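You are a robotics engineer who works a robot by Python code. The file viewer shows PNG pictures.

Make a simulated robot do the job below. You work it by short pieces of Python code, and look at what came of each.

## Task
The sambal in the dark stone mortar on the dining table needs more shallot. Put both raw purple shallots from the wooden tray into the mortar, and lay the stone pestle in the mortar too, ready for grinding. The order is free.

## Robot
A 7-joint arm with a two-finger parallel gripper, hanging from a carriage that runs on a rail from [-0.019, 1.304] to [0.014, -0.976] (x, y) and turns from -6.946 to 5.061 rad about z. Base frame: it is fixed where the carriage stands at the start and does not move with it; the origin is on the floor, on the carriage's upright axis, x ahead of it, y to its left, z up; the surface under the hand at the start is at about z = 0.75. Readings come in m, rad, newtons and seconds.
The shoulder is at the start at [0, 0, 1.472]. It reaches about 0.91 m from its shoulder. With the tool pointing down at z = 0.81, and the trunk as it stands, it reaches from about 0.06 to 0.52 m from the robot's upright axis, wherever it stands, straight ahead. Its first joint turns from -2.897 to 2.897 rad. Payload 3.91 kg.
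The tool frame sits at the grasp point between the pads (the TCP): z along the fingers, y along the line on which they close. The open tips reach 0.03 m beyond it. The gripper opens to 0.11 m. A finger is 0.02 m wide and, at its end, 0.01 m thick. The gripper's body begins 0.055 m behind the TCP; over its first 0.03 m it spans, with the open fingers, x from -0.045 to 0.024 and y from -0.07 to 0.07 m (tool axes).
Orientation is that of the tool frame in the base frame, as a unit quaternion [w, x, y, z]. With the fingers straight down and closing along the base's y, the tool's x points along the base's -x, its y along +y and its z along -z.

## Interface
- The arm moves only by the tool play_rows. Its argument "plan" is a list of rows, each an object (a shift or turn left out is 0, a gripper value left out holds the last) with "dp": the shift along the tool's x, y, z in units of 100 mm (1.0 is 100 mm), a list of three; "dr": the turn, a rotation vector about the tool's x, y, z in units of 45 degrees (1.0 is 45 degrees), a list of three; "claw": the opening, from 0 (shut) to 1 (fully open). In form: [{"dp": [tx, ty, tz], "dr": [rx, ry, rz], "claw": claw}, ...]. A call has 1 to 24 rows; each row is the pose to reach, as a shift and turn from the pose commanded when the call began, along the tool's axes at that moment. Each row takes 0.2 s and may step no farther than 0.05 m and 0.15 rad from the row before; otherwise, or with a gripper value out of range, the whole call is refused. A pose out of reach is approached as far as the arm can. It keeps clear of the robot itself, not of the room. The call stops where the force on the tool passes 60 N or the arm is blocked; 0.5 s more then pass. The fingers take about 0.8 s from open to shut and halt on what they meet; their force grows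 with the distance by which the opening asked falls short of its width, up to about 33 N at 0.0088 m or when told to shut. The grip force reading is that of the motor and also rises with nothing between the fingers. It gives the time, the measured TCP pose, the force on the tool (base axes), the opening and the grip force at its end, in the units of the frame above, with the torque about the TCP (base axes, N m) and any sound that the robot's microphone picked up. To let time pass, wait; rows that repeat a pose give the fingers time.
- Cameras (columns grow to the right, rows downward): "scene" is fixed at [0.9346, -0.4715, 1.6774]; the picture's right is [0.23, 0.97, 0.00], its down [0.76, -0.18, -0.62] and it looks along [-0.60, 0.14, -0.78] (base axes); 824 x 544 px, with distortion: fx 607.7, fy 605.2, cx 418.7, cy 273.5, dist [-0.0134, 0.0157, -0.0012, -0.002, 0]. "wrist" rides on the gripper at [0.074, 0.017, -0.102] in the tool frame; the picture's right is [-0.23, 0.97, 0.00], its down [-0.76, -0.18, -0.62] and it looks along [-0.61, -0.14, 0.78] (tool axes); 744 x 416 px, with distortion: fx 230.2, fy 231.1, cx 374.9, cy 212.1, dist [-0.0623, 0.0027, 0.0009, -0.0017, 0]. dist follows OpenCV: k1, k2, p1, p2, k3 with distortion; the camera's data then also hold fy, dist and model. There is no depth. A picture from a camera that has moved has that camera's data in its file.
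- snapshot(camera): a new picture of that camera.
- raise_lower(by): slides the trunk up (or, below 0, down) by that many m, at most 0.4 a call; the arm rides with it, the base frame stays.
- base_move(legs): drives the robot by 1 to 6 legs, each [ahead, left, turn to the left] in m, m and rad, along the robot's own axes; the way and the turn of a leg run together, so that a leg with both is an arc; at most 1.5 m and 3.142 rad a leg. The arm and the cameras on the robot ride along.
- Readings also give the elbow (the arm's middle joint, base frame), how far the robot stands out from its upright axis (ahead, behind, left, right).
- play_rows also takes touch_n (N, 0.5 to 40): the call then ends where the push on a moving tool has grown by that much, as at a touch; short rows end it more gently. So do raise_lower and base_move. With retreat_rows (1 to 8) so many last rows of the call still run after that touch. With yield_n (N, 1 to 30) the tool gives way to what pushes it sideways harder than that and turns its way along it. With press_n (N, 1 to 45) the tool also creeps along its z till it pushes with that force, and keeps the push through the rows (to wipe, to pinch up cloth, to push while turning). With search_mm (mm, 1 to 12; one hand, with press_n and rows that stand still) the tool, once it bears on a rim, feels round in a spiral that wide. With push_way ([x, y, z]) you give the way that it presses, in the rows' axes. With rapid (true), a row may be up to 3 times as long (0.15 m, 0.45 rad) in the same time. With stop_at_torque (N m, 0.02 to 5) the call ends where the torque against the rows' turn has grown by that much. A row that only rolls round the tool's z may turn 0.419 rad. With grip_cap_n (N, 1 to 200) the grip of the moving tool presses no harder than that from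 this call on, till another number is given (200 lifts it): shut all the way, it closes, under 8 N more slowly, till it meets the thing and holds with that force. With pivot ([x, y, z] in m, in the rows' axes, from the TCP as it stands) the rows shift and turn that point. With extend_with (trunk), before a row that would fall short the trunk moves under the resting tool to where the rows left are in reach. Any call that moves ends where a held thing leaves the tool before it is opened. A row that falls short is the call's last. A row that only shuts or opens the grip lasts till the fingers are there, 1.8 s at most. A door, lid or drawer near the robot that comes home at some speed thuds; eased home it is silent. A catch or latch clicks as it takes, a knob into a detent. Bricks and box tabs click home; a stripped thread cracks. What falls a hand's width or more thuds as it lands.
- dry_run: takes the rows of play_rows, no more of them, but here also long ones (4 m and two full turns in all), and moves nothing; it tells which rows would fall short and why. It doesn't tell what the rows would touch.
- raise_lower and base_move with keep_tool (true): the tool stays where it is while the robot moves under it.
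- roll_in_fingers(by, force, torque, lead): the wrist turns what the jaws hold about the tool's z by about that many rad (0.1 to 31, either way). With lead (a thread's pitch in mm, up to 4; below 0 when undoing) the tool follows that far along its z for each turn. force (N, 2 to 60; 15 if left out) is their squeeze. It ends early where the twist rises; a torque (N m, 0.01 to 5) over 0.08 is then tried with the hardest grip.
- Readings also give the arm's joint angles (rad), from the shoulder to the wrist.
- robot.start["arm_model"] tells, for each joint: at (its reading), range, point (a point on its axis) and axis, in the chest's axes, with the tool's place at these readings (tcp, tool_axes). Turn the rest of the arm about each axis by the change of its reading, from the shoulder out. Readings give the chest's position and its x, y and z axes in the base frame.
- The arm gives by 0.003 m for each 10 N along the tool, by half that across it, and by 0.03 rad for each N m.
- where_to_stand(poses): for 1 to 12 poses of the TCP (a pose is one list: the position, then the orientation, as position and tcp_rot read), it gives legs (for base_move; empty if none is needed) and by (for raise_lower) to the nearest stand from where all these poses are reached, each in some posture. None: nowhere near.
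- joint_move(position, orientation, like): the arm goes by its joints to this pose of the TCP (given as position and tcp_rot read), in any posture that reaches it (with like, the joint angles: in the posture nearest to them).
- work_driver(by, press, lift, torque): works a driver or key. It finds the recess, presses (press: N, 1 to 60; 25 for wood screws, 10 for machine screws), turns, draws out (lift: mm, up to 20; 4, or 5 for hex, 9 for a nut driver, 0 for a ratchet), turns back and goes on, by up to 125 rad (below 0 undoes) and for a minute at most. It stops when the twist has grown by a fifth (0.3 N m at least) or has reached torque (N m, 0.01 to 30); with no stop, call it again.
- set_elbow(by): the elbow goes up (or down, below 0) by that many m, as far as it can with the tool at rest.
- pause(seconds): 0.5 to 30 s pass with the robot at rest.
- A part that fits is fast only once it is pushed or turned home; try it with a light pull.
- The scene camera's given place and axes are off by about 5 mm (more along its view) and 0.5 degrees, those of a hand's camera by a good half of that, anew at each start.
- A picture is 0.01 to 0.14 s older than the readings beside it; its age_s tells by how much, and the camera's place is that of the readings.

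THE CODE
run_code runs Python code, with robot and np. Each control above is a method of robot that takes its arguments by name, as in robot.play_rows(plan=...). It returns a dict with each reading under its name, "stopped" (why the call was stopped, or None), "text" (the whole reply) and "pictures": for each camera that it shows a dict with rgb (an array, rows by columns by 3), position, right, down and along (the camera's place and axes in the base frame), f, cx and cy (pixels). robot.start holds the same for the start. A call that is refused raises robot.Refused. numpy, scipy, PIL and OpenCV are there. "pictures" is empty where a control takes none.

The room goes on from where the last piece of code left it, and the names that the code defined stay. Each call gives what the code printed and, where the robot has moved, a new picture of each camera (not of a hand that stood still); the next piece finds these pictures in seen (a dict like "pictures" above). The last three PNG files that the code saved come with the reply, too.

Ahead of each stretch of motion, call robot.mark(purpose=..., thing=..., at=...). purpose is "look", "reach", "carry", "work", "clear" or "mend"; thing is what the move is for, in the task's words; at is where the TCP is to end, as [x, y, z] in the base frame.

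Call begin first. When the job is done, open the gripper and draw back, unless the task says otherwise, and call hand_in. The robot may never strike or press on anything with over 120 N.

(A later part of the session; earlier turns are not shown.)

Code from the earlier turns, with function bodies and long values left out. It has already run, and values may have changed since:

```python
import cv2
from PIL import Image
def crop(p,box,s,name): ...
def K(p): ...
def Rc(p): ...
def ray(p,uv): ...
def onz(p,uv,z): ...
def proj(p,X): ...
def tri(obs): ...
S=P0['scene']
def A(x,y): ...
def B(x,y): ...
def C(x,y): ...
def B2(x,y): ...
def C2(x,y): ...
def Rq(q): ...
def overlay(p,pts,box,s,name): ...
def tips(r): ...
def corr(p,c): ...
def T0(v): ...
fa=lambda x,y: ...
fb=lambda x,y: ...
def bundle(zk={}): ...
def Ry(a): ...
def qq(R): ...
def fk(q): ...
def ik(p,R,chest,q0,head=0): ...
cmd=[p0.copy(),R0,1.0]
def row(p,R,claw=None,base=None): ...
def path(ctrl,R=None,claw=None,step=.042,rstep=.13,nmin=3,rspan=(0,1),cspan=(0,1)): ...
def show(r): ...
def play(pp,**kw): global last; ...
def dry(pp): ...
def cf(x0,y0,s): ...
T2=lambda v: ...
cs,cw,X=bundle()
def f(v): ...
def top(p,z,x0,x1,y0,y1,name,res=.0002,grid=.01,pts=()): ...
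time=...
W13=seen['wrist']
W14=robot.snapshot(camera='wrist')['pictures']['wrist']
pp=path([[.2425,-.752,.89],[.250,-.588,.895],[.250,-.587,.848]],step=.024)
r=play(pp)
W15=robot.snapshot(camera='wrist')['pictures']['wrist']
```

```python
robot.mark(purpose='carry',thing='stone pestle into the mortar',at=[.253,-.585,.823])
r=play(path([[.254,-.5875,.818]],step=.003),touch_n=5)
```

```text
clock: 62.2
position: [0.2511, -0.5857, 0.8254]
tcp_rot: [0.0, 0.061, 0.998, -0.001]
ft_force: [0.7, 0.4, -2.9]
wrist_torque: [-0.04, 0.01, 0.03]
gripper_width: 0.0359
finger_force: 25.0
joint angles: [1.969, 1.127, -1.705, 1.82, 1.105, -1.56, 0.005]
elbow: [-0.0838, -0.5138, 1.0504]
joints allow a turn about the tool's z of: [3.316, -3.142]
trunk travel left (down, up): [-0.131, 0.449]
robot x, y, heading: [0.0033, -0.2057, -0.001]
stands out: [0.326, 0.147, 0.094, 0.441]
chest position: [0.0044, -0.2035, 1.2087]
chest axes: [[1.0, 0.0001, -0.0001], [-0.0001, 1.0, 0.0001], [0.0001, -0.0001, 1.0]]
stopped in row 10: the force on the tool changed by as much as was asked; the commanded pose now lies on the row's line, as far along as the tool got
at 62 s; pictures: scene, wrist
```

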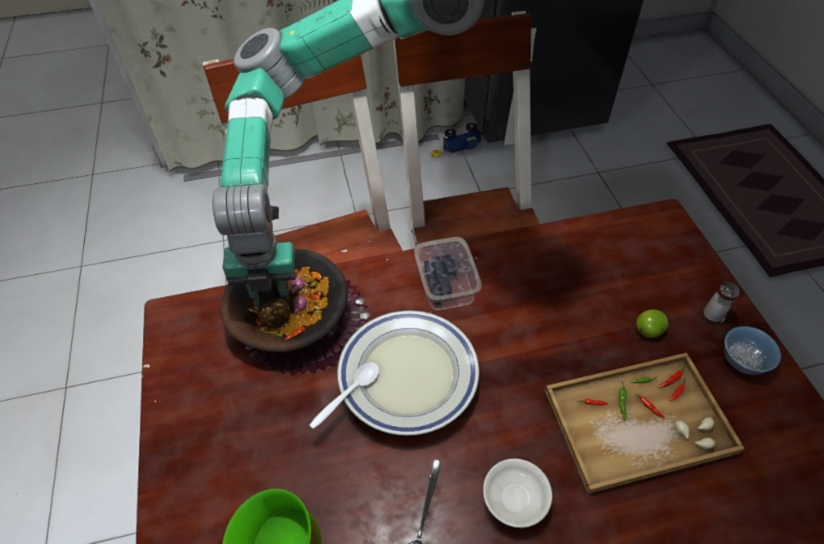

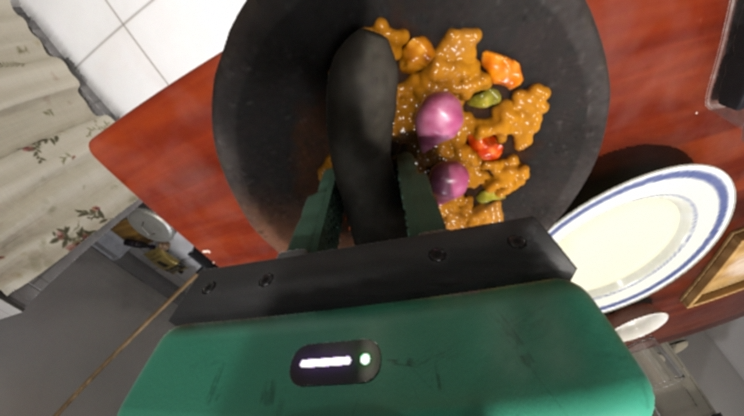

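```python
robot.mark(purpose='clear',thing='stone pestle',at=[.251,-.586,.824])
r=play([(cmd[0]+[0,0,-.0015],cmd[1],.42)])
```

```text
clock: 63.1
position: [0.2517, -0.5857, 0.8263]
tcp_rot: [0.001, 0.06, 0.998, -0.003]
ft_force: [-0.4, 1.0, 4.0]
wrist_torque: [-0.07, -0.04, 0.05]
gripper_width: 0.0463
finger_force: 0.0
joint angles: [1.97, 1.126, -1.707, 1.822, 1.101, -1.559, 0.005]
elbow: [-0.0858, -0.5091, 1.0535]
joints allow a turn about the tool's z of: [3.316, -3.142]
trunk travel left (down, up): [-0.131, 0.449]
robot x, y, heading: [0.0033, -0.2057, -0.001]
stands out: [0.326, 0.147, 0.094, 0.441]
chest position: [0.0039, -0.2039, 1.2084]
chest axes: [[1.0, 0.0001, 0.0002], [-0.0001, 1.0, -0.0001], [-0.0002, 0.0001, 1.0]]
at 63 s; pictures: scene, wrist
```

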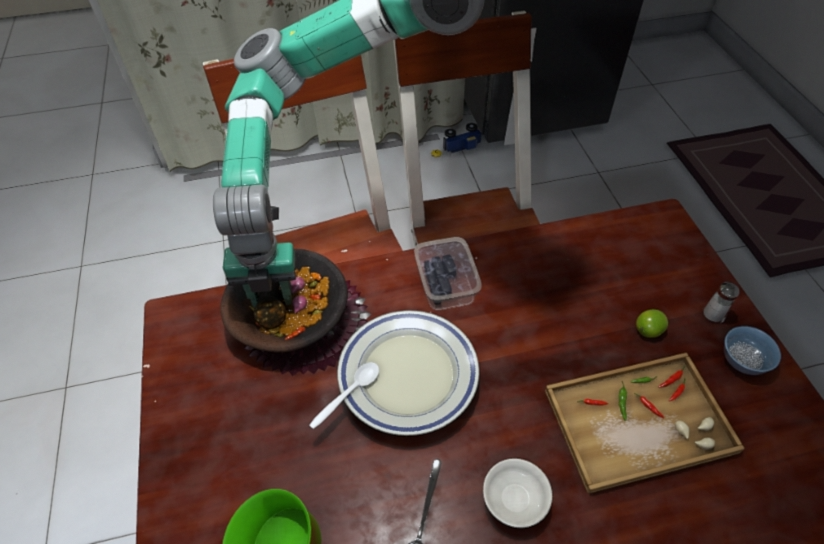

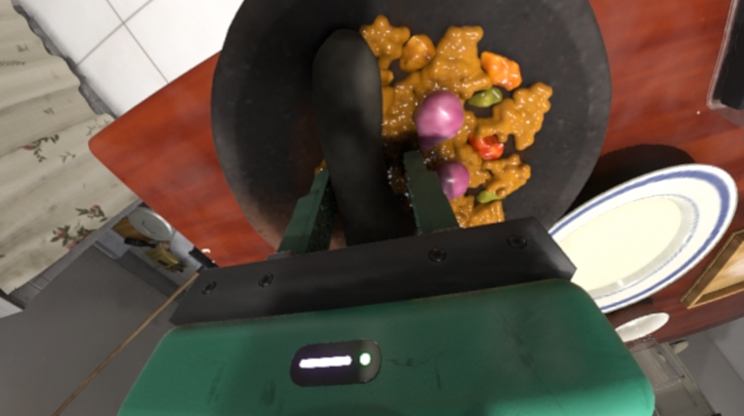

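```python
b=cmd[0].copy();R=cmd[1]
robot.mark(purpose='clear',thing='stone pestle',at=(b+[0,-.01,.17]).tolist())
spec=[(-.001,.004,.44),(-.003,.008,.475),(-.005,.013,.51),(-.007,.019,.55),(-.009,.027,.585),(-.01,.039,.62),(-.01,.056,.7),(-.01,.08,.8),(-.01,.11,.9),(-.01,.14,1),(-.01,.162,1),(-.01,.17,1)]
r=play([(b+[0,y,z],R,c) for y,z,c in spec])
Sa=robot.snapshot(camera='wrist')['pictures']['wrist'];time.sleep(1.5)
Sb=robot.snapshot(camera='wrist')['pictures']['wrist'];Se=robot.snapshot(camera='scene')['pictures']['scene']
Image.fromarray(cv2.resize(np.hstack([p['rgb'][0:200,290:530] for p in (Sa,Sb)]),None,fx=3,fy=3,interpolation=cv2.INTER_CUBIC)).save('a.png')
crop(Se,(140,230,380,390),5,'b.png')
Image.fromarray(np.clip(np.abs(Se['rgb'].astype(int)-S['rgb'])*3,0,255).astype('u1')).save('c.png')
```

```text
clock: 66.2
position: [0.2522, -0.5968, 0.995]
tcp_rot: [0.0, 0.059, 0.998, 0.0]
ft_force: [-0.9, 0.0, 0.1]
wrist_torque: [0.01, 0.0, -0.03]
gripper_width: 0.1098
finger_force: 0.1
joint angles: [1.934, 1.391, -1.461, 1.911, 1.435, -1.733, 0.075]
elbow: [-0.0856, -0.5446, 1.1486]
joints allow a turn about the tool's z of: [2.967, -2.967]
trunk travel left (down, up): [-0.131, 0.449]
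robot x, y, heading: [0.0033, -0.2057, -0.001]
stands out: [0.326, 0.152, 0.094, 0.464]
chest position: [0.0037, -0.2037, 1.2086]
chest axes: [[1.0, 0.0001, 0.0], [-0.0001, 1.0, 0.0001], [0.0, -0.0001, 1.0]]
at 68 s; pictures: scene, wrist, a.png, b.png, c.png
```

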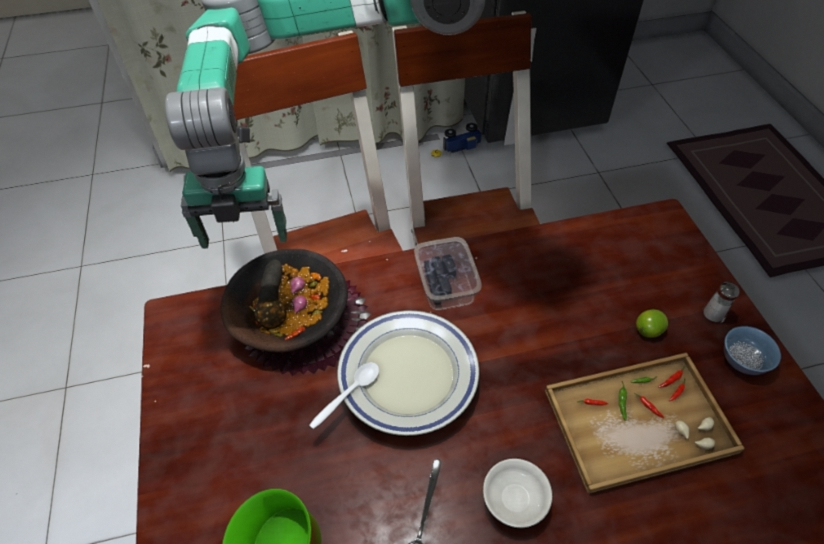

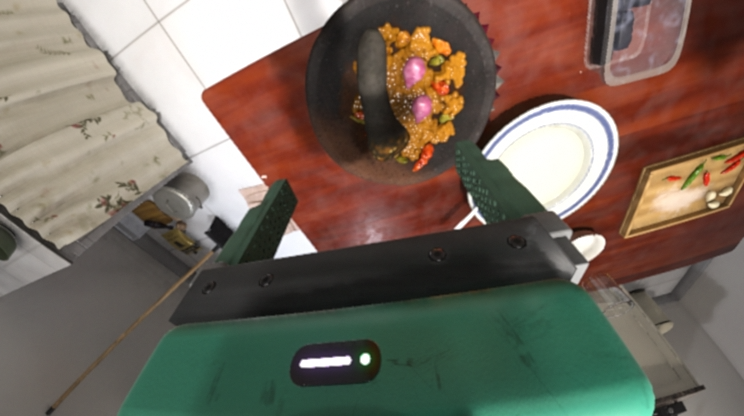

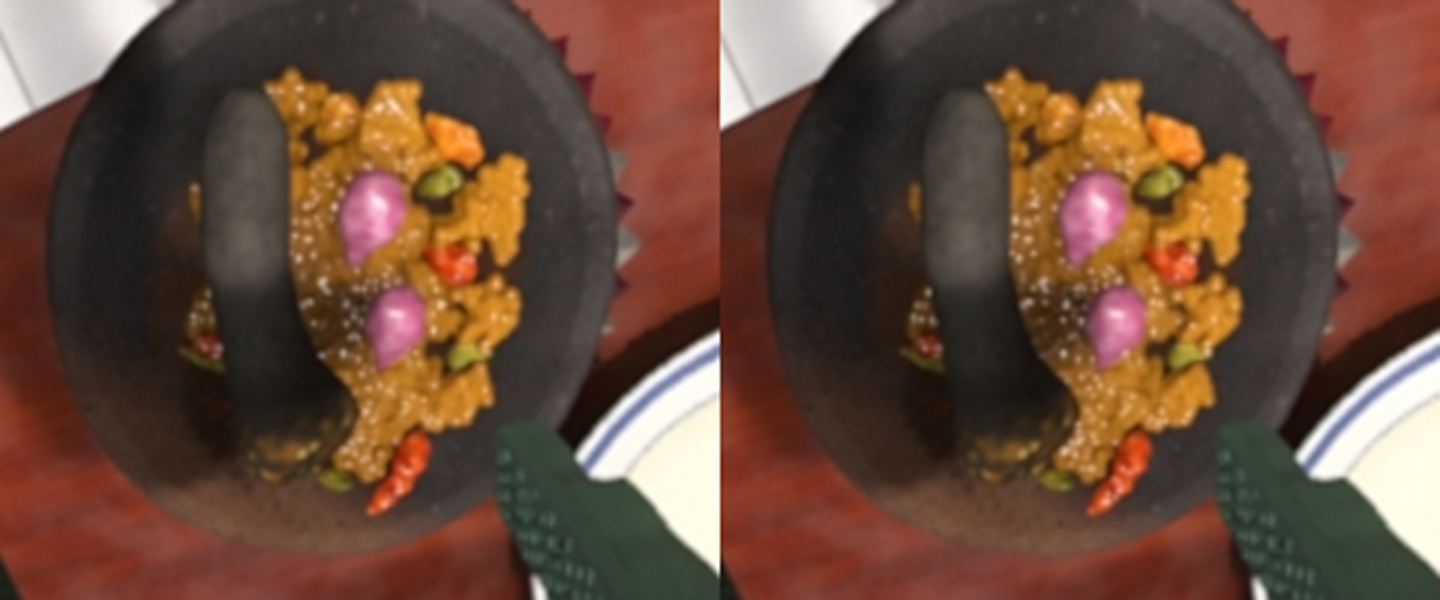

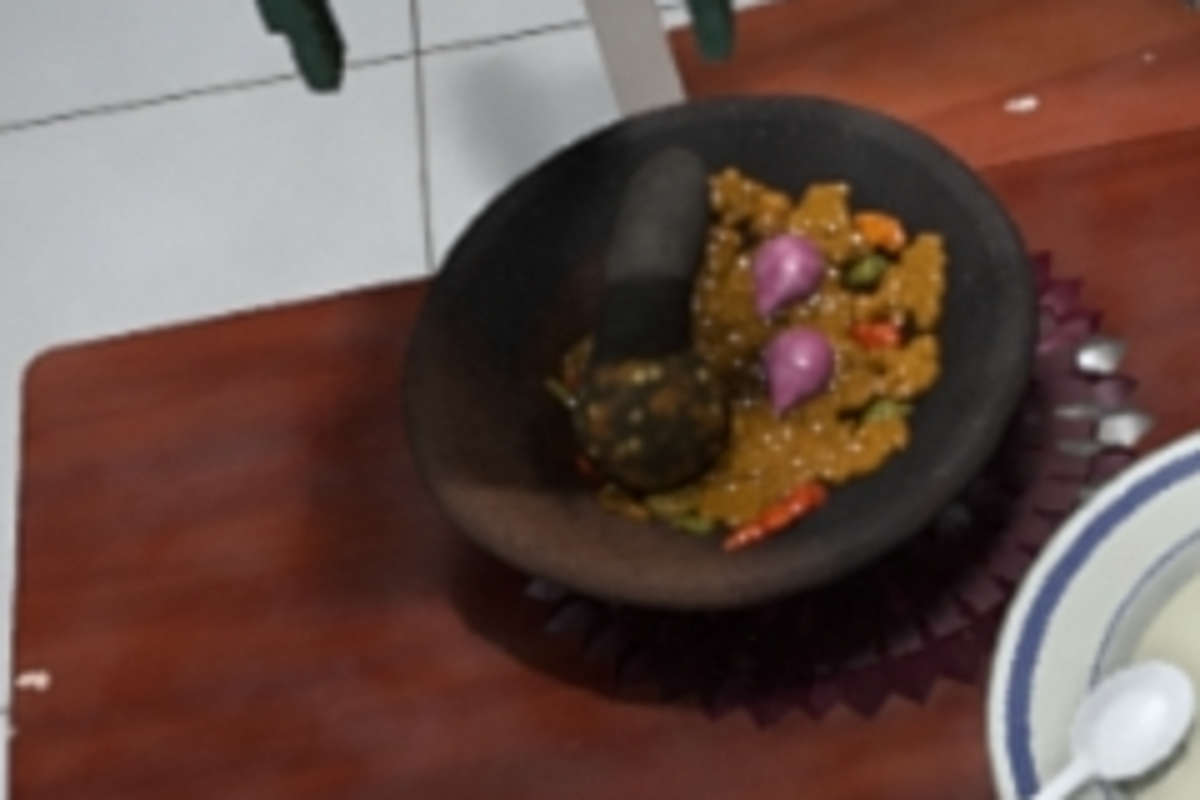

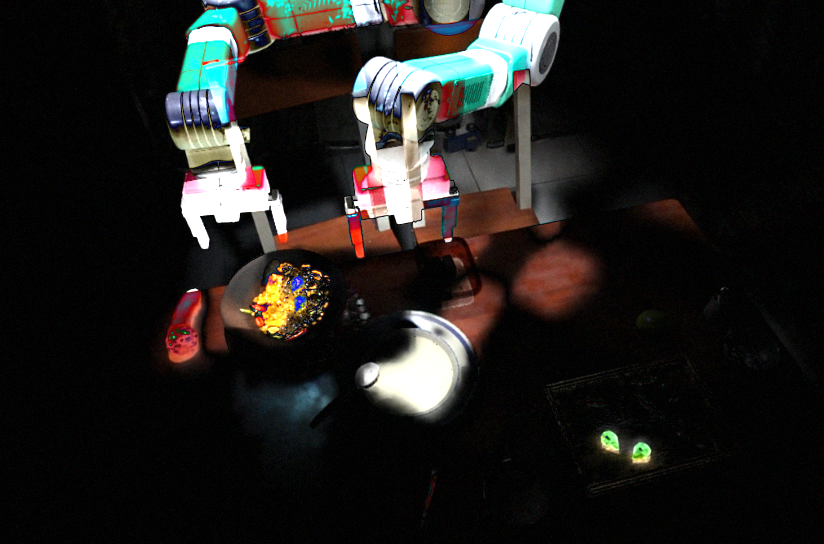

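Request:
hand_in()

```text
Handed in.
```

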